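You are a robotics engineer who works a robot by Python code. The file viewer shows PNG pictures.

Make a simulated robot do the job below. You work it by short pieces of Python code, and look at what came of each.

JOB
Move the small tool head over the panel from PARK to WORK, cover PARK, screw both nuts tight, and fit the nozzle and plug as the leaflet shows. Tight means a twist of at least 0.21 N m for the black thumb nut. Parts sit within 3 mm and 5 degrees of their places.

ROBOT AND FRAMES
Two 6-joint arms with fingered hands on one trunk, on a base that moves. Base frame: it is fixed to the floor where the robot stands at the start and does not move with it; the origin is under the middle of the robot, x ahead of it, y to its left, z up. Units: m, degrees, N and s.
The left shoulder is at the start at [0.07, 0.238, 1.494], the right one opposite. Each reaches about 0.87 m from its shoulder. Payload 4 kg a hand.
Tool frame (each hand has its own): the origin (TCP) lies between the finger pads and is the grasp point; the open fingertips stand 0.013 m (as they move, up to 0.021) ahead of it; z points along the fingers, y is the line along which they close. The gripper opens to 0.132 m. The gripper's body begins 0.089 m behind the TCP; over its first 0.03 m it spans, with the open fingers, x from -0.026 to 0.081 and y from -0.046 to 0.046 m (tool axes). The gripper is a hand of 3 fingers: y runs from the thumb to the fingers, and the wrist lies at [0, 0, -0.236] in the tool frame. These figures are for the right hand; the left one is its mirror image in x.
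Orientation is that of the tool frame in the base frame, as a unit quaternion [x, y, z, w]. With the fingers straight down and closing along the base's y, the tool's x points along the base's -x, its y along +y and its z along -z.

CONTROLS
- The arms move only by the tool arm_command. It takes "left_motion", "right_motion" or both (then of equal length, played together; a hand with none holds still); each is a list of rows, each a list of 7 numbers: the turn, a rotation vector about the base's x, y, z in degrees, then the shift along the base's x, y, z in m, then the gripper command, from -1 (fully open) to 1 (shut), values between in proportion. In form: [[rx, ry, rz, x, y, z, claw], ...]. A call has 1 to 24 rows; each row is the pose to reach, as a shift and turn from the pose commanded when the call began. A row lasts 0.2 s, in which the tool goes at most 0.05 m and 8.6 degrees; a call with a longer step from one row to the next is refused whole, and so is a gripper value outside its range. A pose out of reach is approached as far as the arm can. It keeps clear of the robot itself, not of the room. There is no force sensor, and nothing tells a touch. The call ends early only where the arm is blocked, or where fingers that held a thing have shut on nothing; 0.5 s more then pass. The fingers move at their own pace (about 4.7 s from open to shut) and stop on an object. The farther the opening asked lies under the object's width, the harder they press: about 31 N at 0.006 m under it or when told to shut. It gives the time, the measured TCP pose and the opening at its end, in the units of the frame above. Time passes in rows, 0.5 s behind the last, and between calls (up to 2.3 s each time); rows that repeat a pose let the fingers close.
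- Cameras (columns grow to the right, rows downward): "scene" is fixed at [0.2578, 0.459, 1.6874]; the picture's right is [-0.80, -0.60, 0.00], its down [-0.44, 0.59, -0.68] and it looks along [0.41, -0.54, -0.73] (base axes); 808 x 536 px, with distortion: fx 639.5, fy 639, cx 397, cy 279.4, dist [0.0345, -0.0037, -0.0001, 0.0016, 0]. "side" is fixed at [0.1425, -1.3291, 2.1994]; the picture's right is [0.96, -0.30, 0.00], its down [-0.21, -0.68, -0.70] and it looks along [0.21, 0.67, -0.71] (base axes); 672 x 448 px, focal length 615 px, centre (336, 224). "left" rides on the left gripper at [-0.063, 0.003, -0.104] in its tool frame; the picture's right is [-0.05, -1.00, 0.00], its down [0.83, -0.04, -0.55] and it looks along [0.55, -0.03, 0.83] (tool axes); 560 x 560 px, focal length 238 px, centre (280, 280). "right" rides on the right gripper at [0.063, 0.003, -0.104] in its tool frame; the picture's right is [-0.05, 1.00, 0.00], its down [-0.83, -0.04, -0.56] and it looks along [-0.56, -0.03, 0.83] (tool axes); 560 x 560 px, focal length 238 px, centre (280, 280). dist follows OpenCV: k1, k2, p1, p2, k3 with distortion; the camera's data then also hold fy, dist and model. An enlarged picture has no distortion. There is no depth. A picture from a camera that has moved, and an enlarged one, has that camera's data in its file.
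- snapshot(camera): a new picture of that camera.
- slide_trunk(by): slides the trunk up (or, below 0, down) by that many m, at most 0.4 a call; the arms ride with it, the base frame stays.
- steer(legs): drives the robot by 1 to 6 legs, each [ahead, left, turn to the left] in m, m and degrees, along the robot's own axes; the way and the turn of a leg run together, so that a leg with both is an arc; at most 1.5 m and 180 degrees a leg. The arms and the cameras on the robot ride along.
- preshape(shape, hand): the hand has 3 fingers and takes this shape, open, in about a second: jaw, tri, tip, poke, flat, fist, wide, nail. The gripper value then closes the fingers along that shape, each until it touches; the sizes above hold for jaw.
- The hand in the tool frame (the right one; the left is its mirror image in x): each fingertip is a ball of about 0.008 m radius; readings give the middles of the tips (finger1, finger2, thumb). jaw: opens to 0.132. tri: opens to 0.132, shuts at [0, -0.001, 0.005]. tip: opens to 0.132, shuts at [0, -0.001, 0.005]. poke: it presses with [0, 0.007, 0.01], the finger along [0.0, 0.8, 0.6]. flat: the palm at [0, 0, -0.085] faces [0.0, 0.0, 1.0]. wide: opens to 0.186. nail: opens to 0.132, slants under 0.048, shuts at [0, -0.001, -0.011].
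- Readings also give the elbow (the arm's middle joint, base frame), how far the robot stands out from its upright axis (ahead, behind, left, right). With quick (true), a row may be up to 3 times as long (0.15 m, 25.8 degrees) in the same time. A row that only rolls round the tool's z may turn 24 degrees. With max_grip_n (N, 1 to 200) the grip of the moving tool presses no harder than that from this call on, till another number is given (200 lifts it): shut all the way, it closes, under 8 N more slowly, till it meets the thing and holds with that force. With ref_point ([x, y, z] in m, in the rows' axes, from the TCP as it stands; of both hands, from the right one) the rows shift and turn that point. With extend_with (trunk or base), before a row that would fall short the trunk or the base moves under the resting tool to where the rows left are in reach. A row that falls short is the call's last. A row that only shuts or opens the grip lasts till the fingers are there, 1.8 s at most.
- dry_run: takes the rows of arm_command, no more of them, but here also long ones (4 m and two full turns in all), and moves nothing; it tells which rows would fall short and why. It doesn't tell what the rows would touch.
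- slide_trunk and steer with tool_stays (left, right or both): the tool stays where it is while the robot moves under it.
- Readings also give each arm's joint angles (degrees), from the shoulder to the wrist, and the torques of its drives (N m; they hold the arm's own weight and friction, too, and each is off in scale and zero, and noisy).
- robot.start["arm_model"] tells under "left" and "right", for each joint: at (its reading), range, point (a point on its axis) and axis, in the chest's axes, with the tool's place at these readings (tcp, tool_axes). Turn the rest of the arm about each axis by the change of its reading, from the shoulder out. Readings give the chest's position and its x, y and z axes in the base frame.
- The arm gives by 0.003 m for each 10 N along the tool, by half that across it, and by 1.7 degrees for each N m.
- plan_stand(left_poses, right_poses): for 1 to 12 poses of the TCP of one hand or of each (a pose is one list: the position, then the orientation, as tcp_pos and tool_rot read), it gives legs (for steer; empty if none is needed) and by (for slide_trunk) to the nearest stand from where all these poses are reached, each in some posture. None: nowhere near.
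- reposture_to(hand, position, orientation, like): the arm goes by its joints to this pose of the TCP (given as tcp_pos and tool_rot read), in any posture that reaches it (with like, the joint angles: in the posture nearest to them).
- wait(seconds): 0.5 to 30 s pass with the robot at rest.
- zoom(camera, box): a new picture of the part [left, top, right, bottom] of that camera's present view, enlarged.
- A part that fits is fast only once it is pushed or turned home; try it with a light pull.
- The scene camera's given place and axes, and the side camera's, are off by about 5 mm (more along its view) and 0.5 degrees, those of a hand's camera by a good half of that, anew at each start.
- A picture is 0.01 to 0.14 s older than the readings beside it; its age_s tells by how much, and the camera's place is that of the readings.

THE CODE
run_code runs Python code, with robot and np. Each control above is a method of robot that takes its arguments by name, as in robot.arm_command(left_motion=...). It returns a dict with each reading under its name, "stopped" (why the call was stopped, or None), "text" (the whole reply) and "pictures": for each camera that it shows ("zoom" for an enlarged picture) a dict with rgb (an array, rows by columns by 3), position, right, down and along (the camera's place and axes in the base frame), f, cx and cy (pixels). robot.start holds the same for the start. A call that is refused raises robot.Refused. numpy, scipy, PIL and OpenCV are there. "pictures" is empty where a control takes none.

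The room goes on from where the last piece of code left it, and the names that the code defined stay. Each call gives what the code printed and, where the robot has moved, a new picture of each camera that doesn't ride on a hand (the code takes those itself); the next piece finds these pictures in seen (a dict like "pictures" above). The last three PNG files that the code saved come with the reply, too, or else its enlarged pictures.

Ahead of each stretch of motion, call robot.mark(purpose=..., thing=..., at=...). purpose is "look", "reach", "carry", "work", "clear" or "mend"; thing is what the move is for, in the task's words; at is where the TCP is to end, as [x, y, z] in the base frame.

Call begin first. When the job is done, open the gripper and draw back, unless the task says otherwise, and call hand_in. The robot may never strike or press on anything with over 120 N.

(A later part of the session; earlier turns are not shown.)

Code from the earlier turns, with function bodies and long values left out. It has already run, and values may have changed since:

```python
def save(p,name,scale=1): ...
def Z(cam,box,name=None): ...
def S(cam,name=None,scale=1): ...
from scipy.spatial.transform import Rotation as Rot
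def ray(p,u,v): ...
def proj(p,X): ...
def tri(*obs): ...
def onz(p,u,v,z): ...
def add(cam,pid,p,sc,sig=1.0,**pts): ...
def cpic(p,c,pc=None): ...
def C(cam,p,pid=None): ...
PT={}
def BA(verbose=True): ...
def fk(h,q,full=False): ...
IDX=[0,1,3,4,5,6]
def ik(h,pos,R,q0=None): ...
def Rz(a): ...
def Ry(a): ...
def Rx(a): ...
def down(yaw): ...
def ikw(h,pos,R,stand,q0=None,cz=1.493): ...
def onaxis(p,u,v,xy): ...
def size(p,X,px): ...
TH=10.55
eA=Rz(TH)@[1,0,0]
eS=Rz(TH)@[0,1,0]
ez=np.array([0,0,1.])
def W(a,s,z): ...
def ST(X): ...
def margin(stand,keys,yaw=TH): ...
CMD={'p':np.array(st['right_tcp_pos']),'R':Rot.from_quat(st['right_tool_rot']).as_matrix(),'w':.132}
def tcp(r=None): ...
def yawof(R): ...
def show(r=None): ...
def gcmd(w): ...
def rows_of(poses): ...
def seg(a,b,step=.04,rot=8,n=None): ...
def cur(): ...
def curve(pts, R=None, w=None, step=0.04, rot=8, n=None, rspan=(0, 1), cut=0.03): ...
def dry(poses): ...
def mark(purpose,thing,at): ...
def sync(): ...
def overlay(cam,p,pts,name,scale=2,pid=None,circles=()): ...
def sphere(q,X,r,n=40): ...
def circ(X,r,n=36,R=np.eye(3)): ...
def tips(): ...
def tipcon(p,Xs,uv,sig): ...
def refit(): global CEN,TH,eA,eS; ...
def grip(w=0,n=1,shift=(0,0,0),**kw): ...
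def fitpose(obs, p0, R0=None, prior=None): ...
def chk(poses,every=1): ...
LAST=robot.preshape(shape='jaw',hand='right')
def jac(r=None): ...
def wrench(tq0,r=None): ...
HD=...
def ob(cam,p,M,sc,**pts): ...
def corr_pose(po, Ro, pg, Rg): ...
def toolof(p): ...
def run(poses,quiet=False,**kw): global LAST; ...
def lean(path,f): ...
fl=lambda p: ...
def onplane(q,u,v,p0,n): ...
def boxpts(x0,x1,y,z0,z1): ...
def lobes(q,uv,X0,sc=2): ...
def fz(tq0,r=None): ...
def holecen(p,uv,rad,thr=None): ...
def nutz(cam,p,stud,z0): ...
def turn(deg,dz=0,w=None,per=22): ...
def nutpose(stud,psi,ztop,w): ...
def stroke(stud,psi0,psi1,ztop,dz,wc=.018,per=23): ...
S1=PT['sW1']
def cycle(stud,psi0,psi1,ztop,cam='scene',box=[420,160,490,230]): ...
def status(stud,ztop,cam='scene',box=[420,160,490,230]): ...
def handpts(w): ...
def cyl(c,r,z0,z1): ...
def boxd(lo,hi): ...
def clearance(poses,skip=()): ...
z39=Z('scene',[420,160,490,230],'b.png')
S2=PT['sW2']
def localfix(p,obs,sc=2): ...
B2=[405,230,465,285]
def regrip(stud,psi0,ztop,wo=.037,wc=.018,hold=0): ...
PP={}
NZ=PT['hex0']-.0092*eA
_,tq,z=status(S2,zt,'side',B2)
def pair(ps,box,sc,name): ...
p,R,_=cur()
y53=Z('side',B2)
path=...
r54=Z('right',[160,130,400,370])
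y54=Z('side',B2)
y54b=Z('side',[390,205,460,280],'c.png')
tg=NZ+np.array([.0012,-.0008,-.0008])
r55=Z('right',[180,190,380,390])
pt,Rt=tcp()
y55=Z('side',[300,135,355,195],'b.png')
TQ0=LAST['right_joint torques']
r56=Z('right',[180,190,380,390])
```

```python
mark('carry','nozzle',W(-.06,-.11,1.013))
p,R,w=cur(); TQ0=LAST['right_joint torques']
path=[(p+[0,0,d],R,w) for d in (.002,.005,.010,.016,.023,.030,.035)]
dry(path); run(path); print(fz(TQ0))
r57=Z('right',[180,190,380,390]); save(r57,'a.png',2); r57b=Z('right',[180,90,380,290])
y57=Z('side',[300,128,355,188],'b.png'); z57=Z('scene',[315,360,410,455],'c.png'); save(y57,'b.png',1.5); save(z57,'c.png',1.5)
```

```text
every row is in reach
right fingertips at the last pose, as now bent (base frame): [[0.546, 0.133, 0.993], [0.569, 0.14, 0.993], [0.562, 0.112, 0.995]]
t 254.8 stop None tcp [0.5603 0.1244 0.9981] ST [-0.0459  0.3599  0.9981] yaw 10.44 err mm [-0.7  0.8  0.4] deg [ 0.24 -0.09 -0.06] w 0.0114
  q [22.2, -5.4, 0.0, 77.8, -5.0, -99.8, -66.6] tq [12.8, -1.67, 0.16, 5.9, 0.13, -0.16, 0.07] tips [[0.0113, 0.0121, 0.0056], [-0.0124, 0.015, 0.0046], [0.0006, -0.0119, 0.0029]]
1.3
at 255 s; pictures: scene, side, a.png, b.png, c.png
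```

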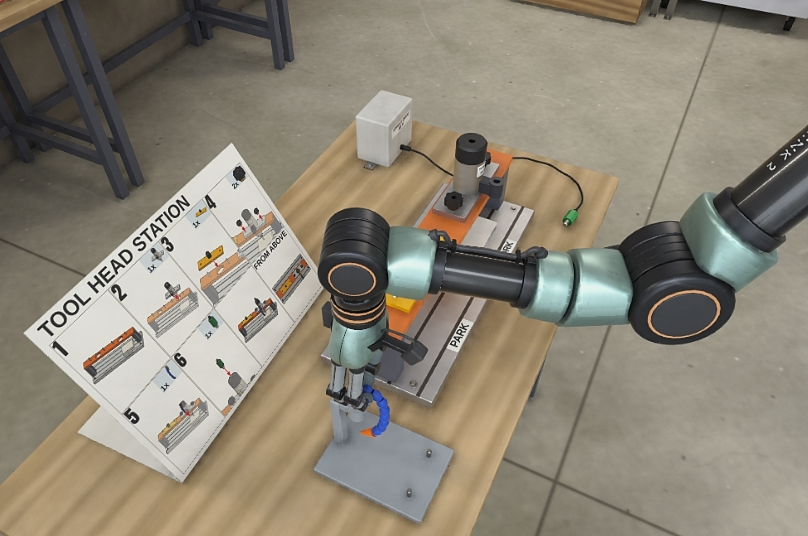

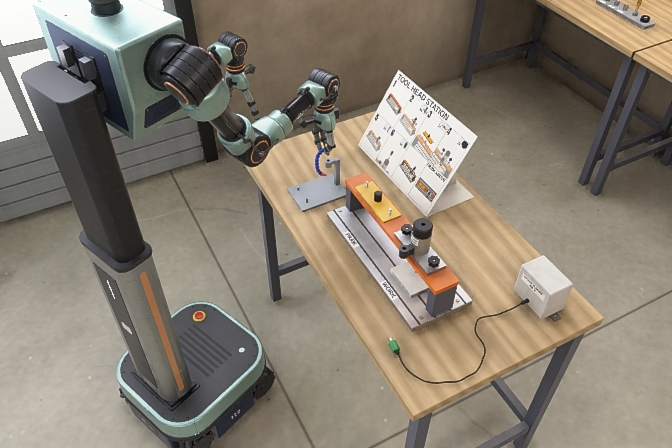

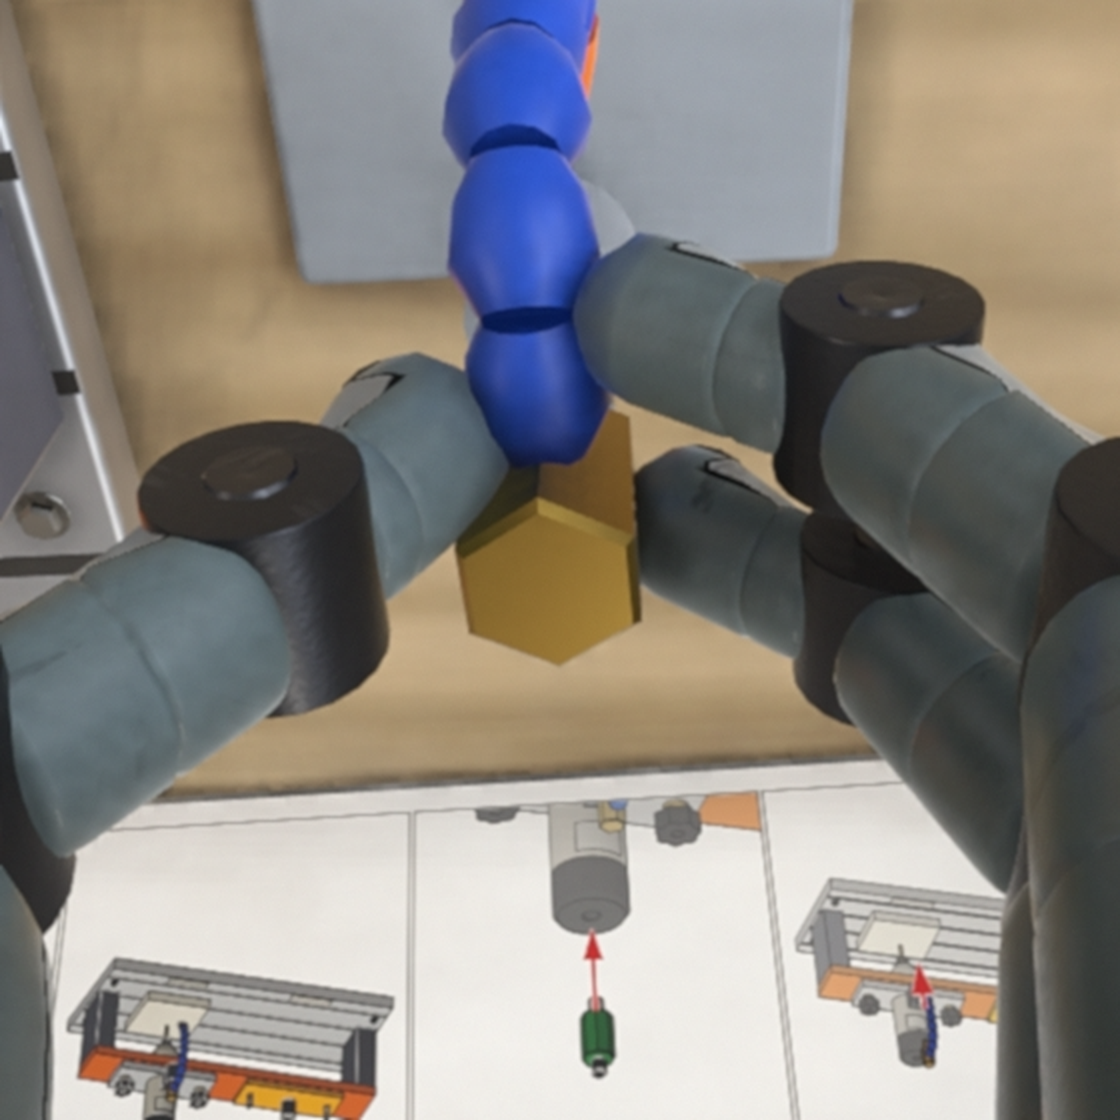

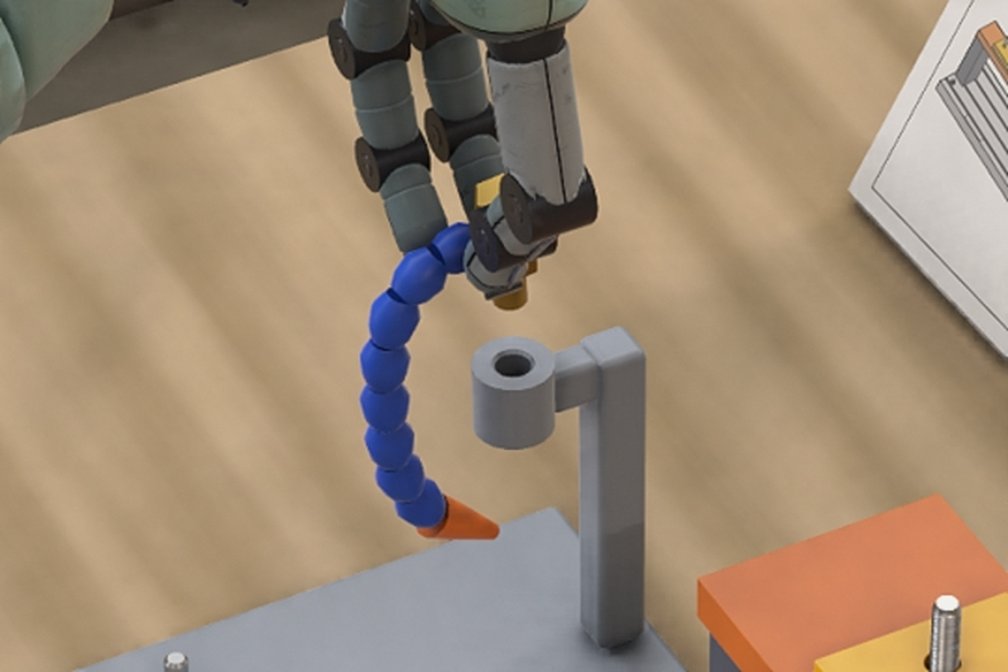

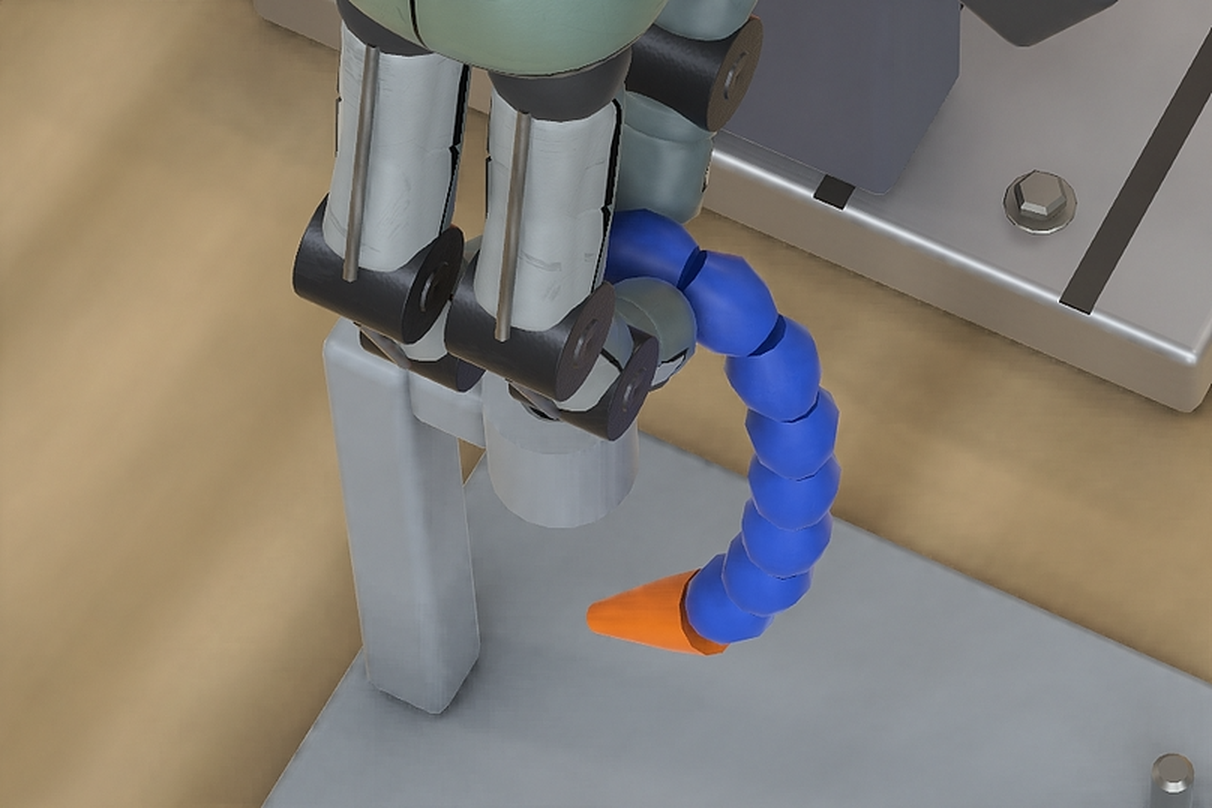

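```python
NM={'v%d'%k:(.0093*np.cos(np.radians(k)),.0093*np.sin(np.radians(k)),-.0007) for k in (0,60,120,180,240,300)}
NM.update(b1=(-.0144,0,-.0135),b2=(-.0275,0,-.0181),b3=(-.0355,0,-.0303),tip=tuple(ST(PT['tip0'])-ST(PT['hex0'])))
print(NM['tip'])
pn0,Rn0=fitpose(ob('right',r55,NM,2,v0=(558,666),v60=(641,624),v120=(638,538),v180=(548,497),v240=(462,545),v300=(469,630),b2=(536,240),b3=(531,112))+ob('side',y55,NM,1,tip=(337,366)),PT['hex0'])
hand_nz=dict(v0=(559,666),v60=(641,621),v120=(636,535),v180=(540,497),v240=(457,548),v300=(469,632),b2=(524,238),b3=(517,110))
pn,Rn=fitpose(ob('right',r57,NM,2,**hand_nz)+ob('side',y57,NM,1.5,tip=(499,533))+ob('scene',z57,NM,1.5,tip=(588,617),b3=(772,368)),PT['hex0']+[0,0,.035])
pt,Rt=tcp(); NZT=(Rt.T@(pn-pt),Rt.T@Rn); print(NZT[0])
print('pin end',onaxis(C('side',y57),510/1.5,297/1.5,pn)[0]-pn,'holder top',onaxis(C('side',y57),513/1.5,364/1.5,PT['hex0']))
dpl=(PP['frontF']+PP['frontB']-PP['rearF']-PP['rearB'])*[1,1,0]; dpl/=np.linalg.norm(dpl)
PLC=np.mean([PP[k] for k in('frontF','frontB','rearF','rearB')],0)-[0,0,.0102]
print('plug',ST(PLC),np.degrees(np.arctan2(dpl@eS,dpl@eA)),(PP['tip']-PLC)@dpl)
RP=np.stack([dpl,np.cross(-ez,dpl),-ez],1); PG=PLC-.007*dpl+[0,0,.0045]
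def horiz(phi):
    zz=Rz(TH+phi)@[1,0,0]; return np.stack([-ez,np.cross(zz,-ez),zz],1)
for a,s,h in ((-.66,.10,22.4),(-.64,.15,15),(-.60,.16,4)):
    c=W(a,s,0); stand=(c[0],c[1],TH+h); print(a,s,h)
    for zz in (1.012,1.04): print('  nozzle',*[np.round(v,0) for v in ikw('right',W(-.06,-.11,zz),down(TH),stand,[20,20,0,60,20,-90,-90])])
    for phi in (-30,30,55):
        q,e=ikw('right',PG,RP,stand,[0,20,0,70,20,-70,0]); out=[]
        for P_,R_,_ in [(PG,RP,0)]+seg((PG+[0,0,.1],RP,0),(W(0,-.11,1.11),horiz(phi),0),n=6):
            q,e=ikw('right',P_,R_,stand,q); out.append((q[IDX].round(0).astype(int).tolist(),round(e)))
        print('  phi',phi,out[0],out[3],out[5],out[6])
```

```text
(np.float64(-0.001661984419226513), np.float64(-0.0001898209987876709), np.float64(-0.1254748678829153))
fit ST [-0.0364  0.3598  0.9715] rot(a,s,z) [ 0.64 -0.28  0.48] rms 1.32 max 2.79
fit ST [-0.037   0.3582  1.0066] rot(a,s,z) [ 1.87 -0.02  2.98] rms 1.44 max 2.79
[-0.0089 -0.0017 -0.0085]
pin end [ 0.0001 -0.     -0.0347] holder top (array([0.5705, 0.1256, 0.9464]), np.float64(0.0017775017263063717))
plug [-0.167  -0.2701  0.8306] 82.36066022886712 0.0267721160011628
-0.66 0.1 22.4
  nozzle [ 13.  29.   0.  85.  29. -98. -70.] 0.0
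  nozzle [  13.   31.    0.   89.   31. -102.  -68.] 0.0
  phi -30 ([-8, 38, 64, 44, -62, 12], 0) ([-9, 19, 104, -27, -83, 8], 0) ([-6, 4, 95, -71, -61, 2], 0) ([-4, 3, 88, -91, -53, 7], 0)
  phi 30 ([-8, 38, 64, 44, -62, 12], 0) ([-32, 43, 111, -15, -45, 21], 0) ([-28, 39, 98, -95, -17, 61], 0) ([-20, 40, 86, -164, -25, 113], 0)
  phi 55 ([-8, 38, 64, 44, -62, 12], 0) ([-40, 54, 107, -24, -25, 40], 0) ([-28, 48, 88, -164, -25, 136], 12) ([-29, 56, 92, -164, -28, 123], 59)
-0.64 0.15 15
  nozzle [  16.   25.    0.   83.   24. -100.  -78.] 0.0
  nozzle [  17.   26.    0.   87.   26. -104.  -77.] 0.0
  phi -30 ([-1, 35, 58, 40, -64, 3], 0) ([-8, 17, 103, -27, -78, 1], 0) ([-7, 3, 95, -71, -54, -1], 0) ([-5, 2, 89, -94, -45, 8], 0)
  phi 30 ([-1, 35, 58, 40, -64, 3], 0) ([-29, 42, 109, -9, -40, 10], 0) ([-24, 38, 95, -126, -10, 88], 0) ([-19, 38, 92, -164, -18, 110], 27)
  phi 55 ([-1, 35, 58, 40, -64, 3], 0) ([-35, 52, 103, -8, -17, 19], 0) ([-17, 44, 78, -17, 35, -17], 0) ([4, 39, 56, -36, 65, -25], 0)
-0.6 0.16 4
  nozzle [  20.   10.    0.   82.   10. -103.  -87.] 0.0
  nozzle [  21.   11.    0.   86.   11. -107.  -87.] 0.0
  phi -30 ([6, 27, 59, 29, -68, -3], 0) ([-5, 2, 102, -36, -71, -12], 0) ([-6, -10, 94, -81, -42, -5], 0) ([-5, -9, 88, -109, -35, 12], 0)
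  phi 30 ([6, 27, 59, 29, -68, -3], 0) ([-21, 27, 109, 0, -39, -19], 0) ([-16, 27, 95, -54, 9, 3], 0) ([-6, 27, 83, -41, 32, -25], 0)
  phi 55 ([6, 27, 59, 29, -68, -3], 0) ([-24, 38, 104, 28, -23, -35], 0) ([-8, 35, 82, 128, -38, -172], 10) ([5, 34, 76, 114, -56, -172], 46)
at 255 s; pictures: none, as the robot has not moved
```

```python
mark('carry','nozzle',W(-.06,-.11,1.013))
LAST=robot.steer(legs=[[-.122,-.187,0]]); print(LAST['stopped'],LAST['robot x, y, heading']); sync(); show()
print(ST(np.r_[LAST['robot x, y, heading'][:2],0]))
r58=Z('right',[180,190,380,390]); pair([r57,r58],(180,0,380,360),2.5,'a.png')
phW,RhW=fitpose(ob('scene',z39,HD,1,FL=(479,449),BL=(230,370),FR=(745,35),hold=(724,163))+ob('side',y54b,HD,1,FL=(151,166),FR=(350,409),BR=(463,360),hold=(211,258.5),top=(325,115)),W(0,-.11,.967),prior=.05)
HOLD=phW+RhW@HD['hold']; TOP=phW+RhW@HD['top']; print(ST(HOLD),ST(TOP))
pt,Rt=tcp(); pn=pt+Rt@NZT[0]; Rn=Rt@NZT[1]
pg,Rg=corr_pose(pn,Rn,HOLD+[0,0,.026+.010+.006],Rz(TH))
path=curve([pg+[0,0,.01]-.025*eA+.08*eS,pg+[0,0,.008]-.012*eA,pg],Rg,step=.035,cut=.03,rspan=(0,.8))
clearance(path); chk(path,4); dry(path)
```

```text
None [-0.0036, -0.224, 33.1]
t 257.0 stop None tcp [ 0.5578 -0.1019  0.9996] ST [-0.0896  0.1379  0.9996] yaw 10.44 err mm [0. 0. 0.] deg [0. 0. 0.] w 0.0113
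  q [22.2, -5.3, 0.0, 77.9, -5.0, -99.9, -66.6] tq [12.54, -1.5, 0.12, 5.67, 0.19, 0.04, 0.07] tips [[0.0113, 0.0121, 0.0056], [-0.0124, 0.015, 0.0046], [0.0006, -0.0119, 0.0029]]
[-0.6638  0.1202  0.    ]
fit ST [ 0.0008 -0.1094  0.9675] rot(a,s,z) [ 0.01  0.01 -0.04] rms 0.51 max 1.37
[-0.0512 -0.1094  0.9957] [ 0.0008 -0.1094  1.0618]
{'head': (17.0, 9), 'brk': (19.8, 9)}
0 [-0.0891  0.1215  1.0035] [  22.   -3.    0.   79.   -3. -101.  -67.] 0.0
4 [-0.086   0.0101  1.0302] [  16.   13.    0.   91.   12. -107.  -66.] 0.0
8 [-0.0725 -0.1028  1.0371] [  11.   32.    0.   91.   31. -102.  -65.] 0.0
9 [-0.06   -0.1075  1.0292] [  13.   32.    0.   87.   30. -101.  -67.] 0.0
every row is in reach
right fingertips at the last pose, as now bent (base frame): [[0.617, -0.326, 1.023], [0.641, -0.32, 1.023], [0.632, -0.348, 1.026]]
at 257 s; pictures: scene, side, a.png
```

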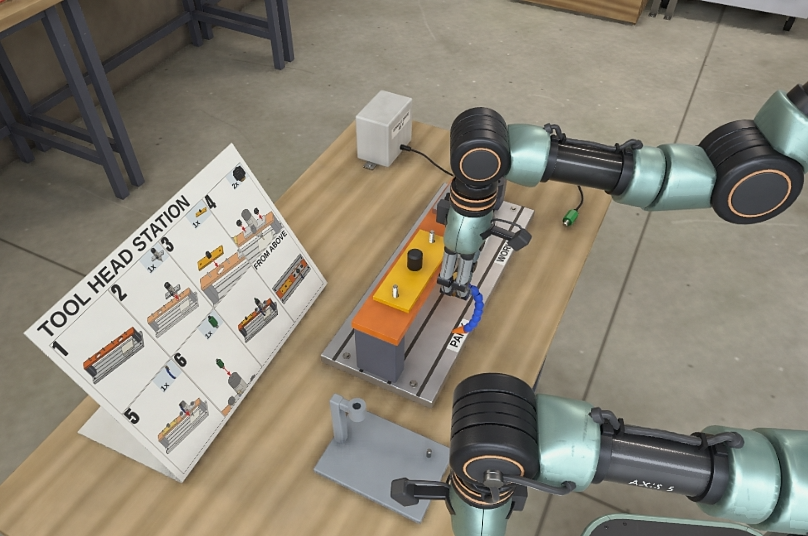

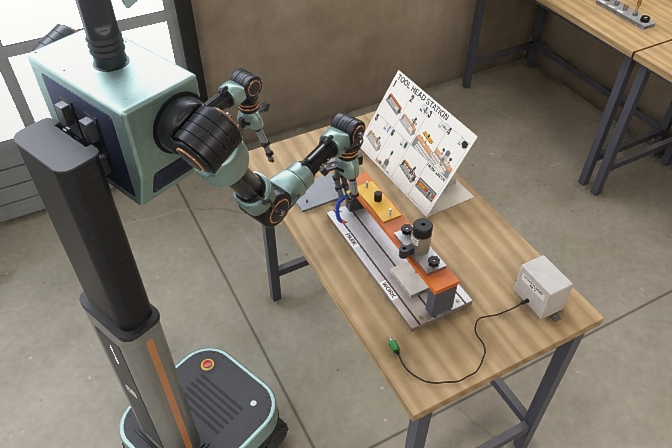

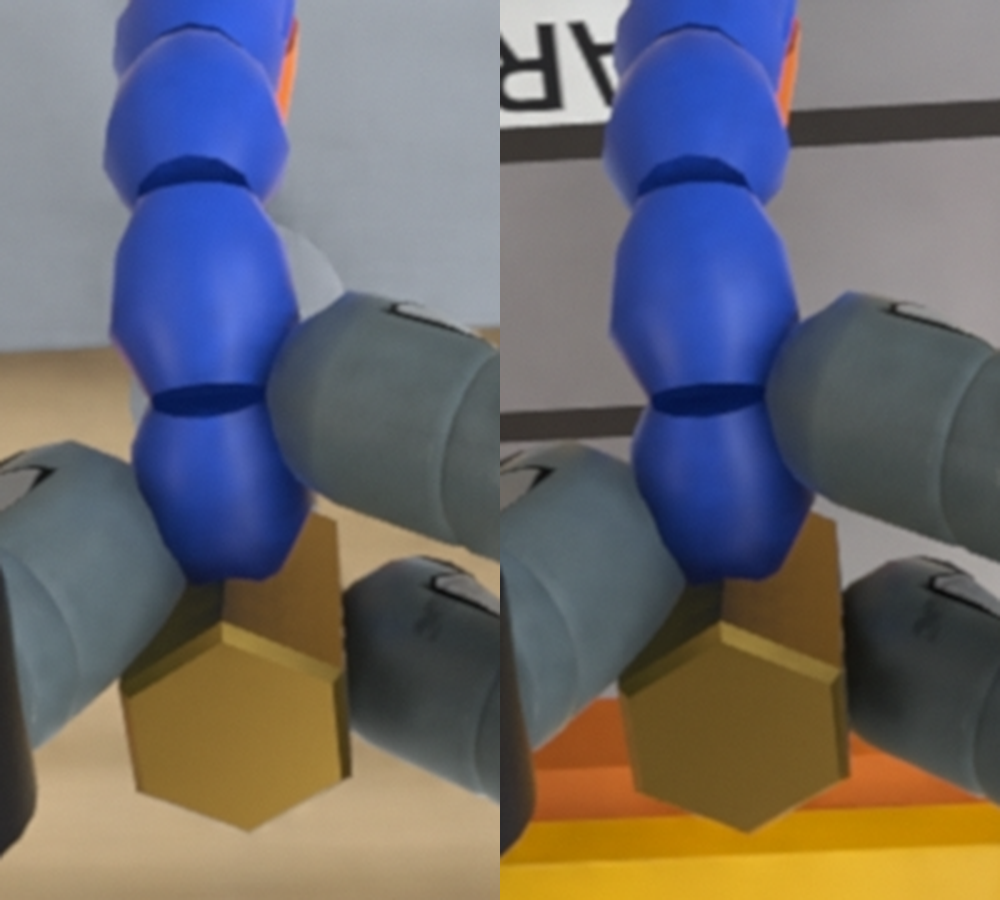

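```python
BIAS=Rot.from_rotvec(Rz(TH)@np.radians([.4,-.15,.4])).as_matrix()
pg,Rg=corr_pose(pn,Rn,HOLD+[0,0,.042],BIAS@Rz(TH))
path=curve([pg+[0,0,.012]-.025*eA+.08*eS,pg+[0,0,.012]-.008*eA,pg+[0,0,.003]],Rg,step=.032,cut=.03,rspan=(0,.8))+[(pg,Rg,CMD['w'])]
run(path)
r59=Z('right',[130,140,430,440]); overlay('right',r59,[HOLD,TOP,np.r_[S1[:2],.9897],np.r_[S2[:2],.9897],phW+RhW@HD['FL'],phW+RhW@HD['FR']],'a.png',2)
y59=Z('side',[375,215,435,290]); z59=Z('scene',[460,140,545,235]); save(y59,'b.png',1.5); save(z59,'c.png',1.5)
r59b=Z('right',[180,190,380,390]); r59c=S('right')
```

```text
t 260.5 stop None tcp [ 0.6319 -0.3349  1.0289] ST [-0.0592 -0.1047  1.0289] yaw 7.91 err mm [ 0.2  2.9 -0.3] deg [-0.26 -0.1   0.05] w 0.0114
  q [12.2, 32.1, 0.0, 87.8, 30.2, -100.4, -66.7] tq [8.92, 6.95, 0.35, 5.27, -0.02, -0.14, 0.06] tips [[0.0113, 0.0121, 0.0056], [-0.0124, 0.015, 0.0046], [0.0006, -0.0119, 0.0029]]
at 261 s; pictures: scene, side, a.png, b.png, c.png
```

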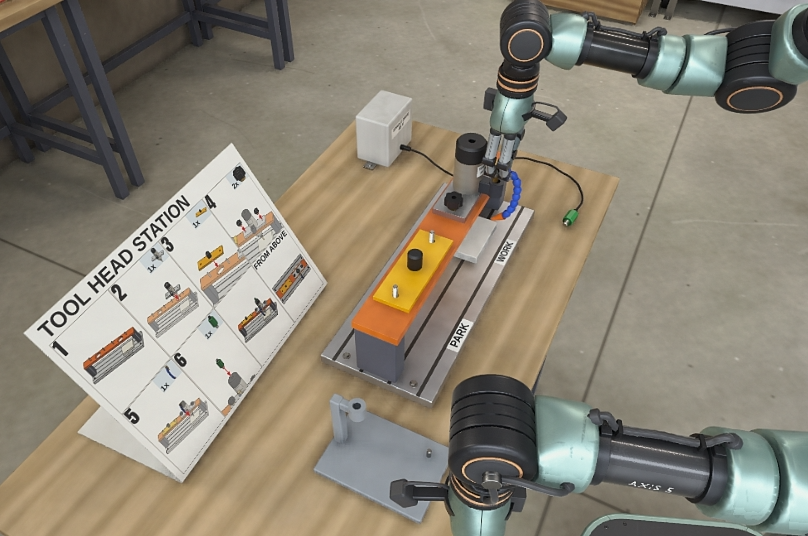

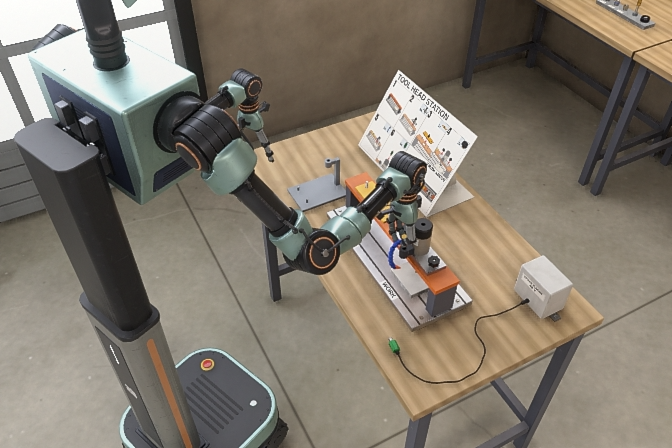

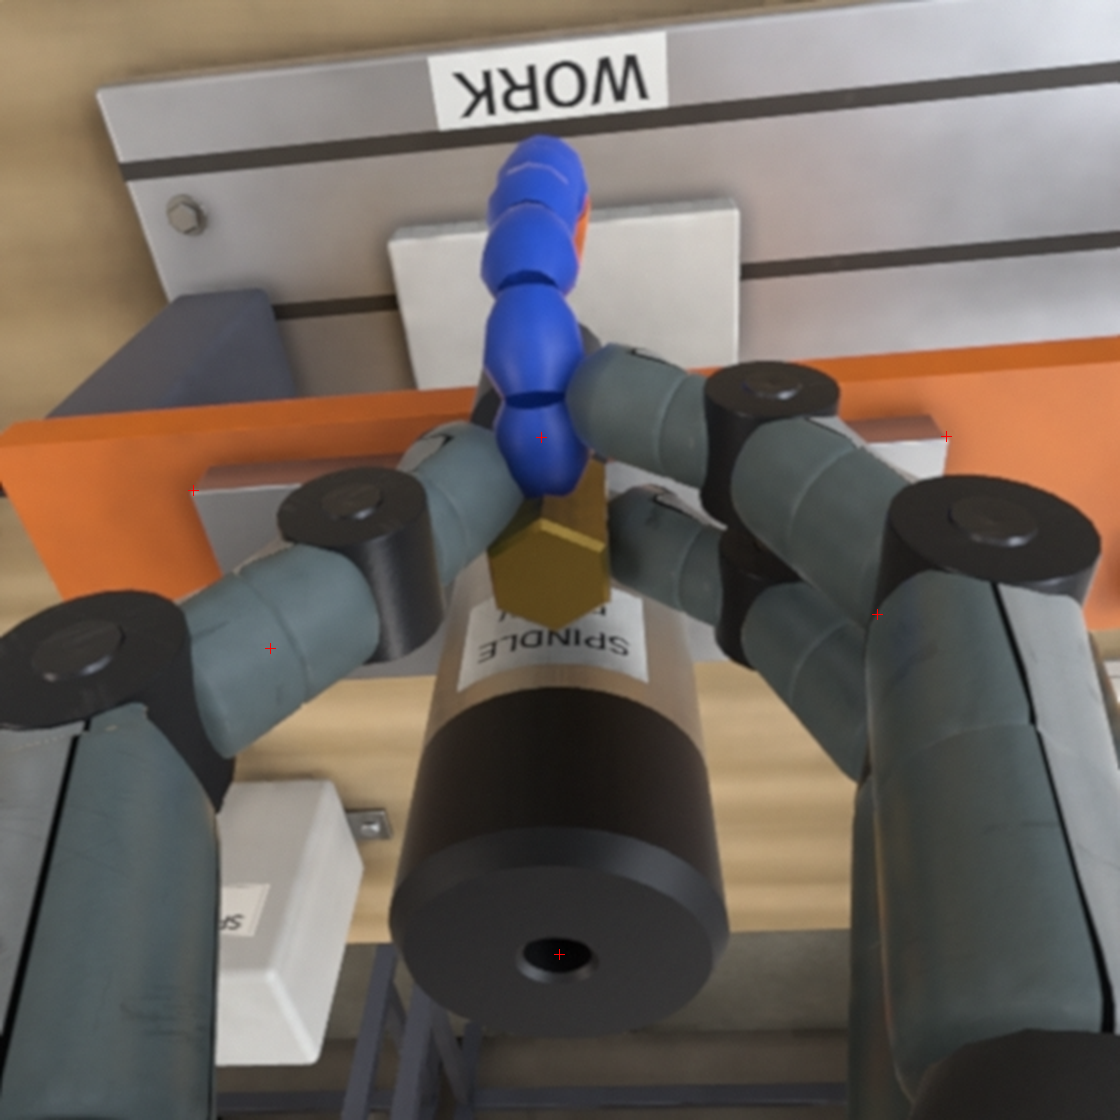

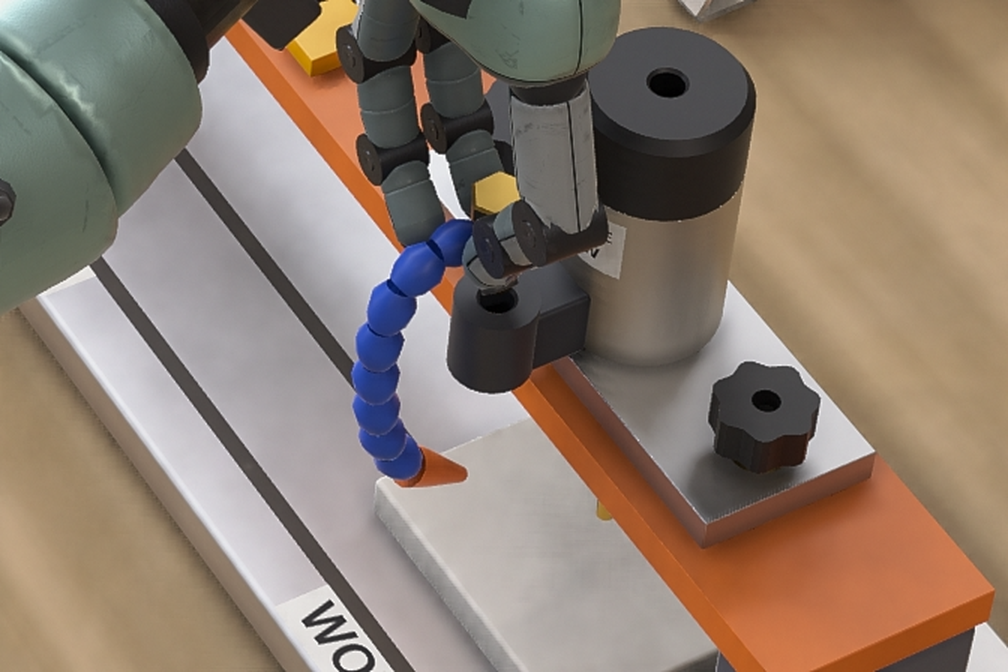

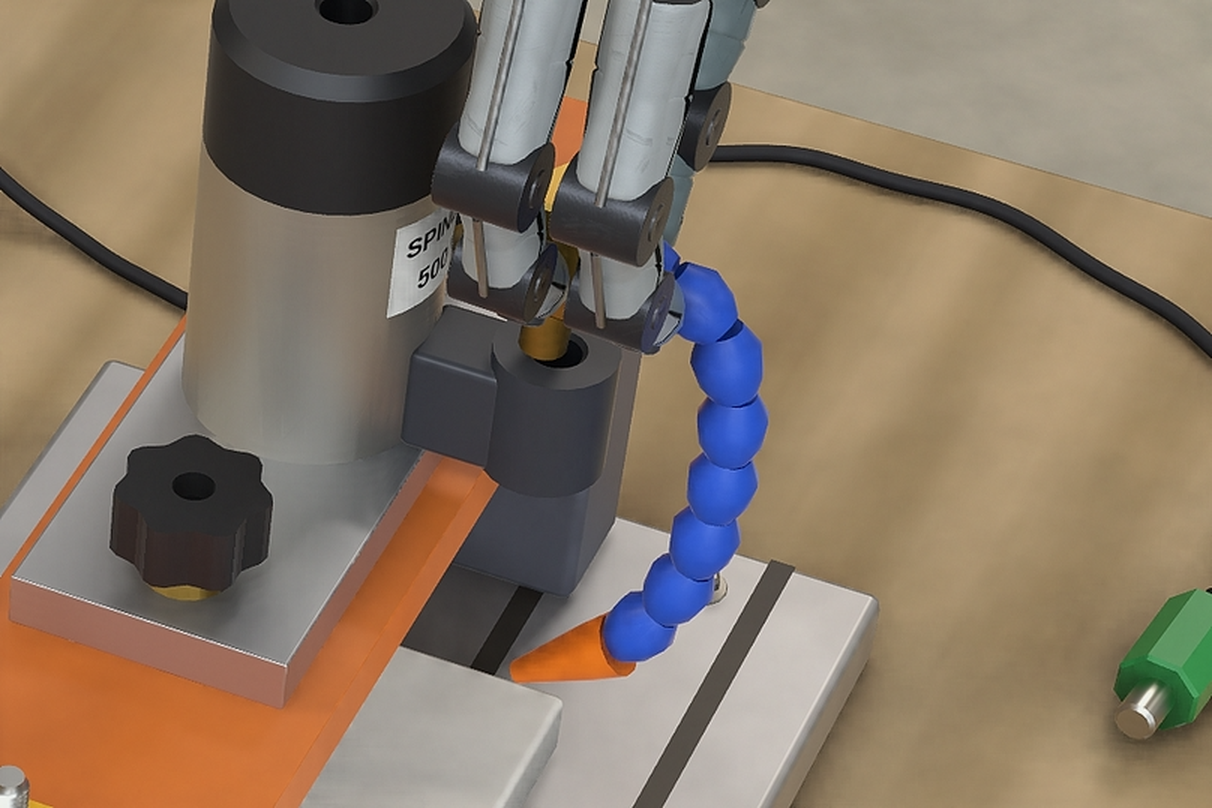

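```python
d=localfix(r59,[(phW+RhW@HD['FR'],(193,490)),(phW+RhW@HD['FL'],(947,437)),(TOP,(558,959)),(PT['boltW'],(182,216))])
pn,Rn=fitpose(ob('right',r59b,NM,2,**hand_nz)+ob('side',y59,NM,1.5,tip=(467,475),b3=(392,308))+ob('scene',z59,NM,1.5,tip=(511,672),b3=(728,365)),HOLD+[0,0,.042])
print('pin by scene',ST(onz(C('scene',z59),544/1.5,343/1.5,pn[2]-.038)),'by fit',ST(pn+Rn@[0,0,-.038]),'socket',ST(HOLD),ST(onz(C('scene',z59),558/1.5,349/1.5,HOLD[2])))
e=(pn+Rn@[0,0,-.038]+d*.5-HOLD)*[1,1,0]; print(e)
p,R,w=cur()
run([(p-e*.6,R,w),(p-e,R,w)])
r60=Z('right',[130,140,430,440]); overlay('right',r60,[HOLD,TOP,phW+RhW@HD['FL'],phW+RhW@HD['FR']],'a.png',2)
z60=Z('scene',[470,155,520,205]); save(z60,'c.png',1.2); y60=Z('side',[385,220,425,265],'b.png')
pt,Rt=tcp(); print(ST(pt+Rt@(NZT[0]+NZT[1]@[0,0,-.038])))
```

```text
local shift (a,s,z) mm [ 0.2  0.1 -0.5] [-0.4  0.2  0.1 -0.1  0.3 -0.7 -0.   0.8  0.3  0.2 -0.6]
fit ST [-0.0513 -0.1059  1.0377] rot(a,s,z) [-0.07 -0.45  0.58] rms 1.24 max 2.56
pin by scene [-0.0493 -0.1052  0.9997] by fit [-0.051  -0.1059  0.9997] socket [-0.0512 -0.1094  0.9957] [-0.0512 -0.1096  0.9957]
[-0.0003  0.0035  0.    ]
t 261.1 stop None tcp [ 0.6311 -0.3418  1.0284] ST [-0.0613 -0.1114  1.0284] yaw 8.04 err mm [-0.9 -0.5 -0.8] deg [-0.38 -0.11  0.17] w 0.0114
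  q [11.8, 32.7, 0.0, 88.0, 30.8, -100.2, -66.5] tq [8.75, 7.81, 0.06, 5.11, 0.11, 0.06, 0.09] tips [[0.0113, 0.0121, 0.0056], [-0.0124, 0.015, 0.0046], [0.0006, -0.0119, 0.0029]]
[-0.0524 -0.1131  0.999 ]
at 261 s; pictures: scene, side, a.png, c.png, b.png
```

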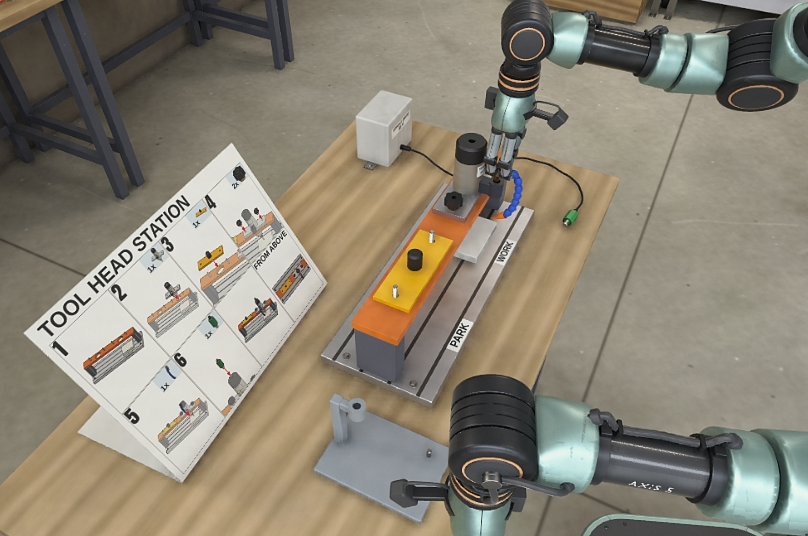

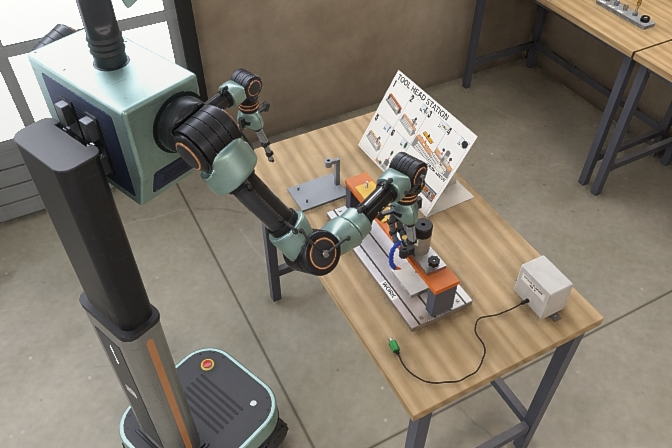

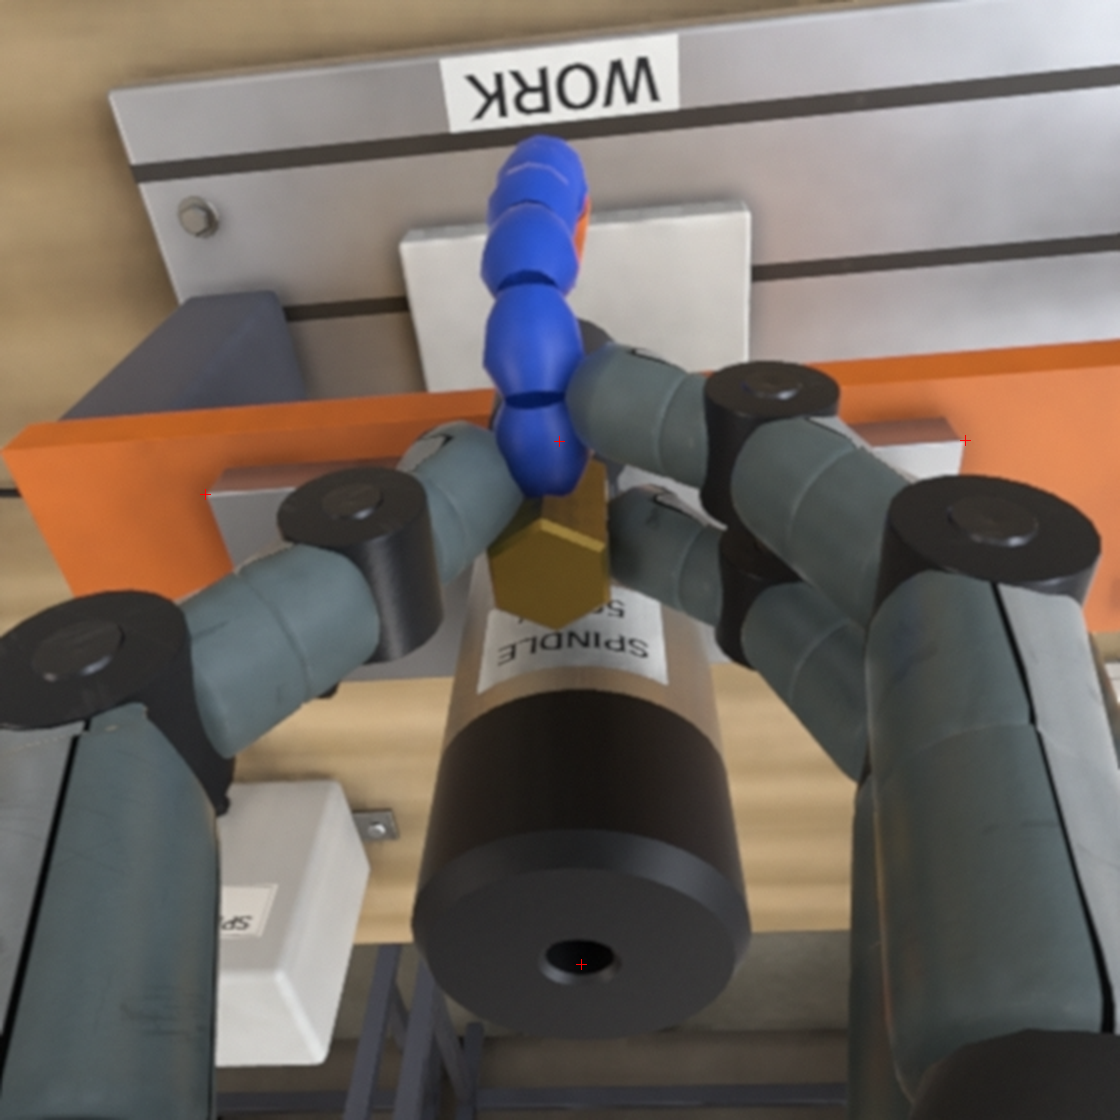

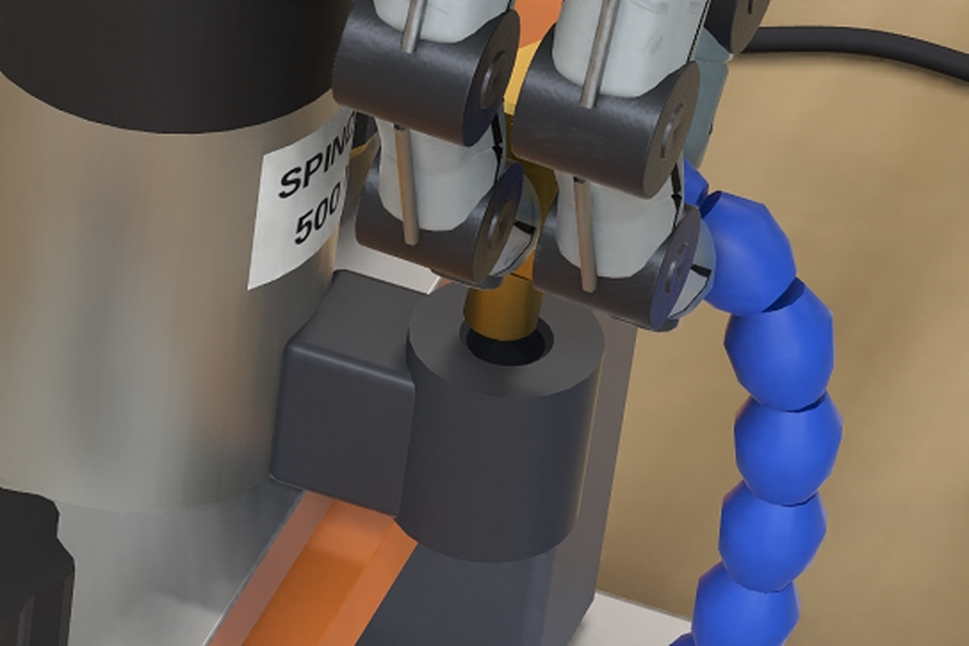

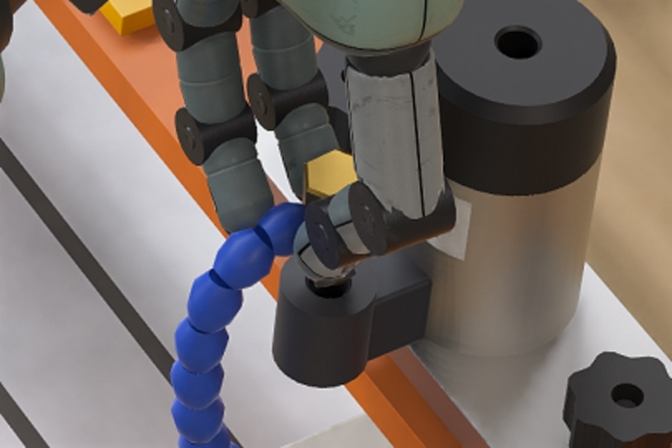

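```python
print(LAST['chest position'])
LAST=robot.wait(seconds=1.0); show(); print(LAST['chest position'])
r61=Z('right',[130,140,430,440]); overlay('right',r61,[HOLD,TOP,phW+RhW@HD['FL'],phW+RhW@HD['FR']],'a.png',2)
pt,Rt=tcp(); PIN=pt+Rt@(NZT[0]+NZT[1]@[0,0,-.038]); print(ST(PIN))
z61=Z('scene',[470,155,520,205]); overlay('scene',z61,[],None,3,circles=[circ(PIN,.0045,16),circ(HOLD,.0058,16)]).crop((950,550,1600,1100)).resize((1300,1100)).save('c.png')
```

```text
[0.0007, -0.2231, 1.4939]
t 262.1 stop None tcp [ 0.6311 -0.3417  1.0285] ST [-0.0612 -0.1113  1.0285] yaw 7.92 err mm [-0.9 -0.4 -0.7] deg [-0.25 -0.21  0.05] w 0.0114
  q [11.8, 32.6, 0.0, 88.0, 30.8, -100.2, -66.6] tq [9.31, 7.32, 0.21, 4.82, 0.02, -0.06, 0.03] tips [[0.0113, 0.0121, 0.0056], [-0.0124, 0.015, 0.0046], [0.0006, -0.0119, 0.0029]]
[0.0006, -0.2231, 1.4939]
[-0.0523 -0.113   0.9991]
at 262 s; pictures: scene, side, a.png, c.png
```

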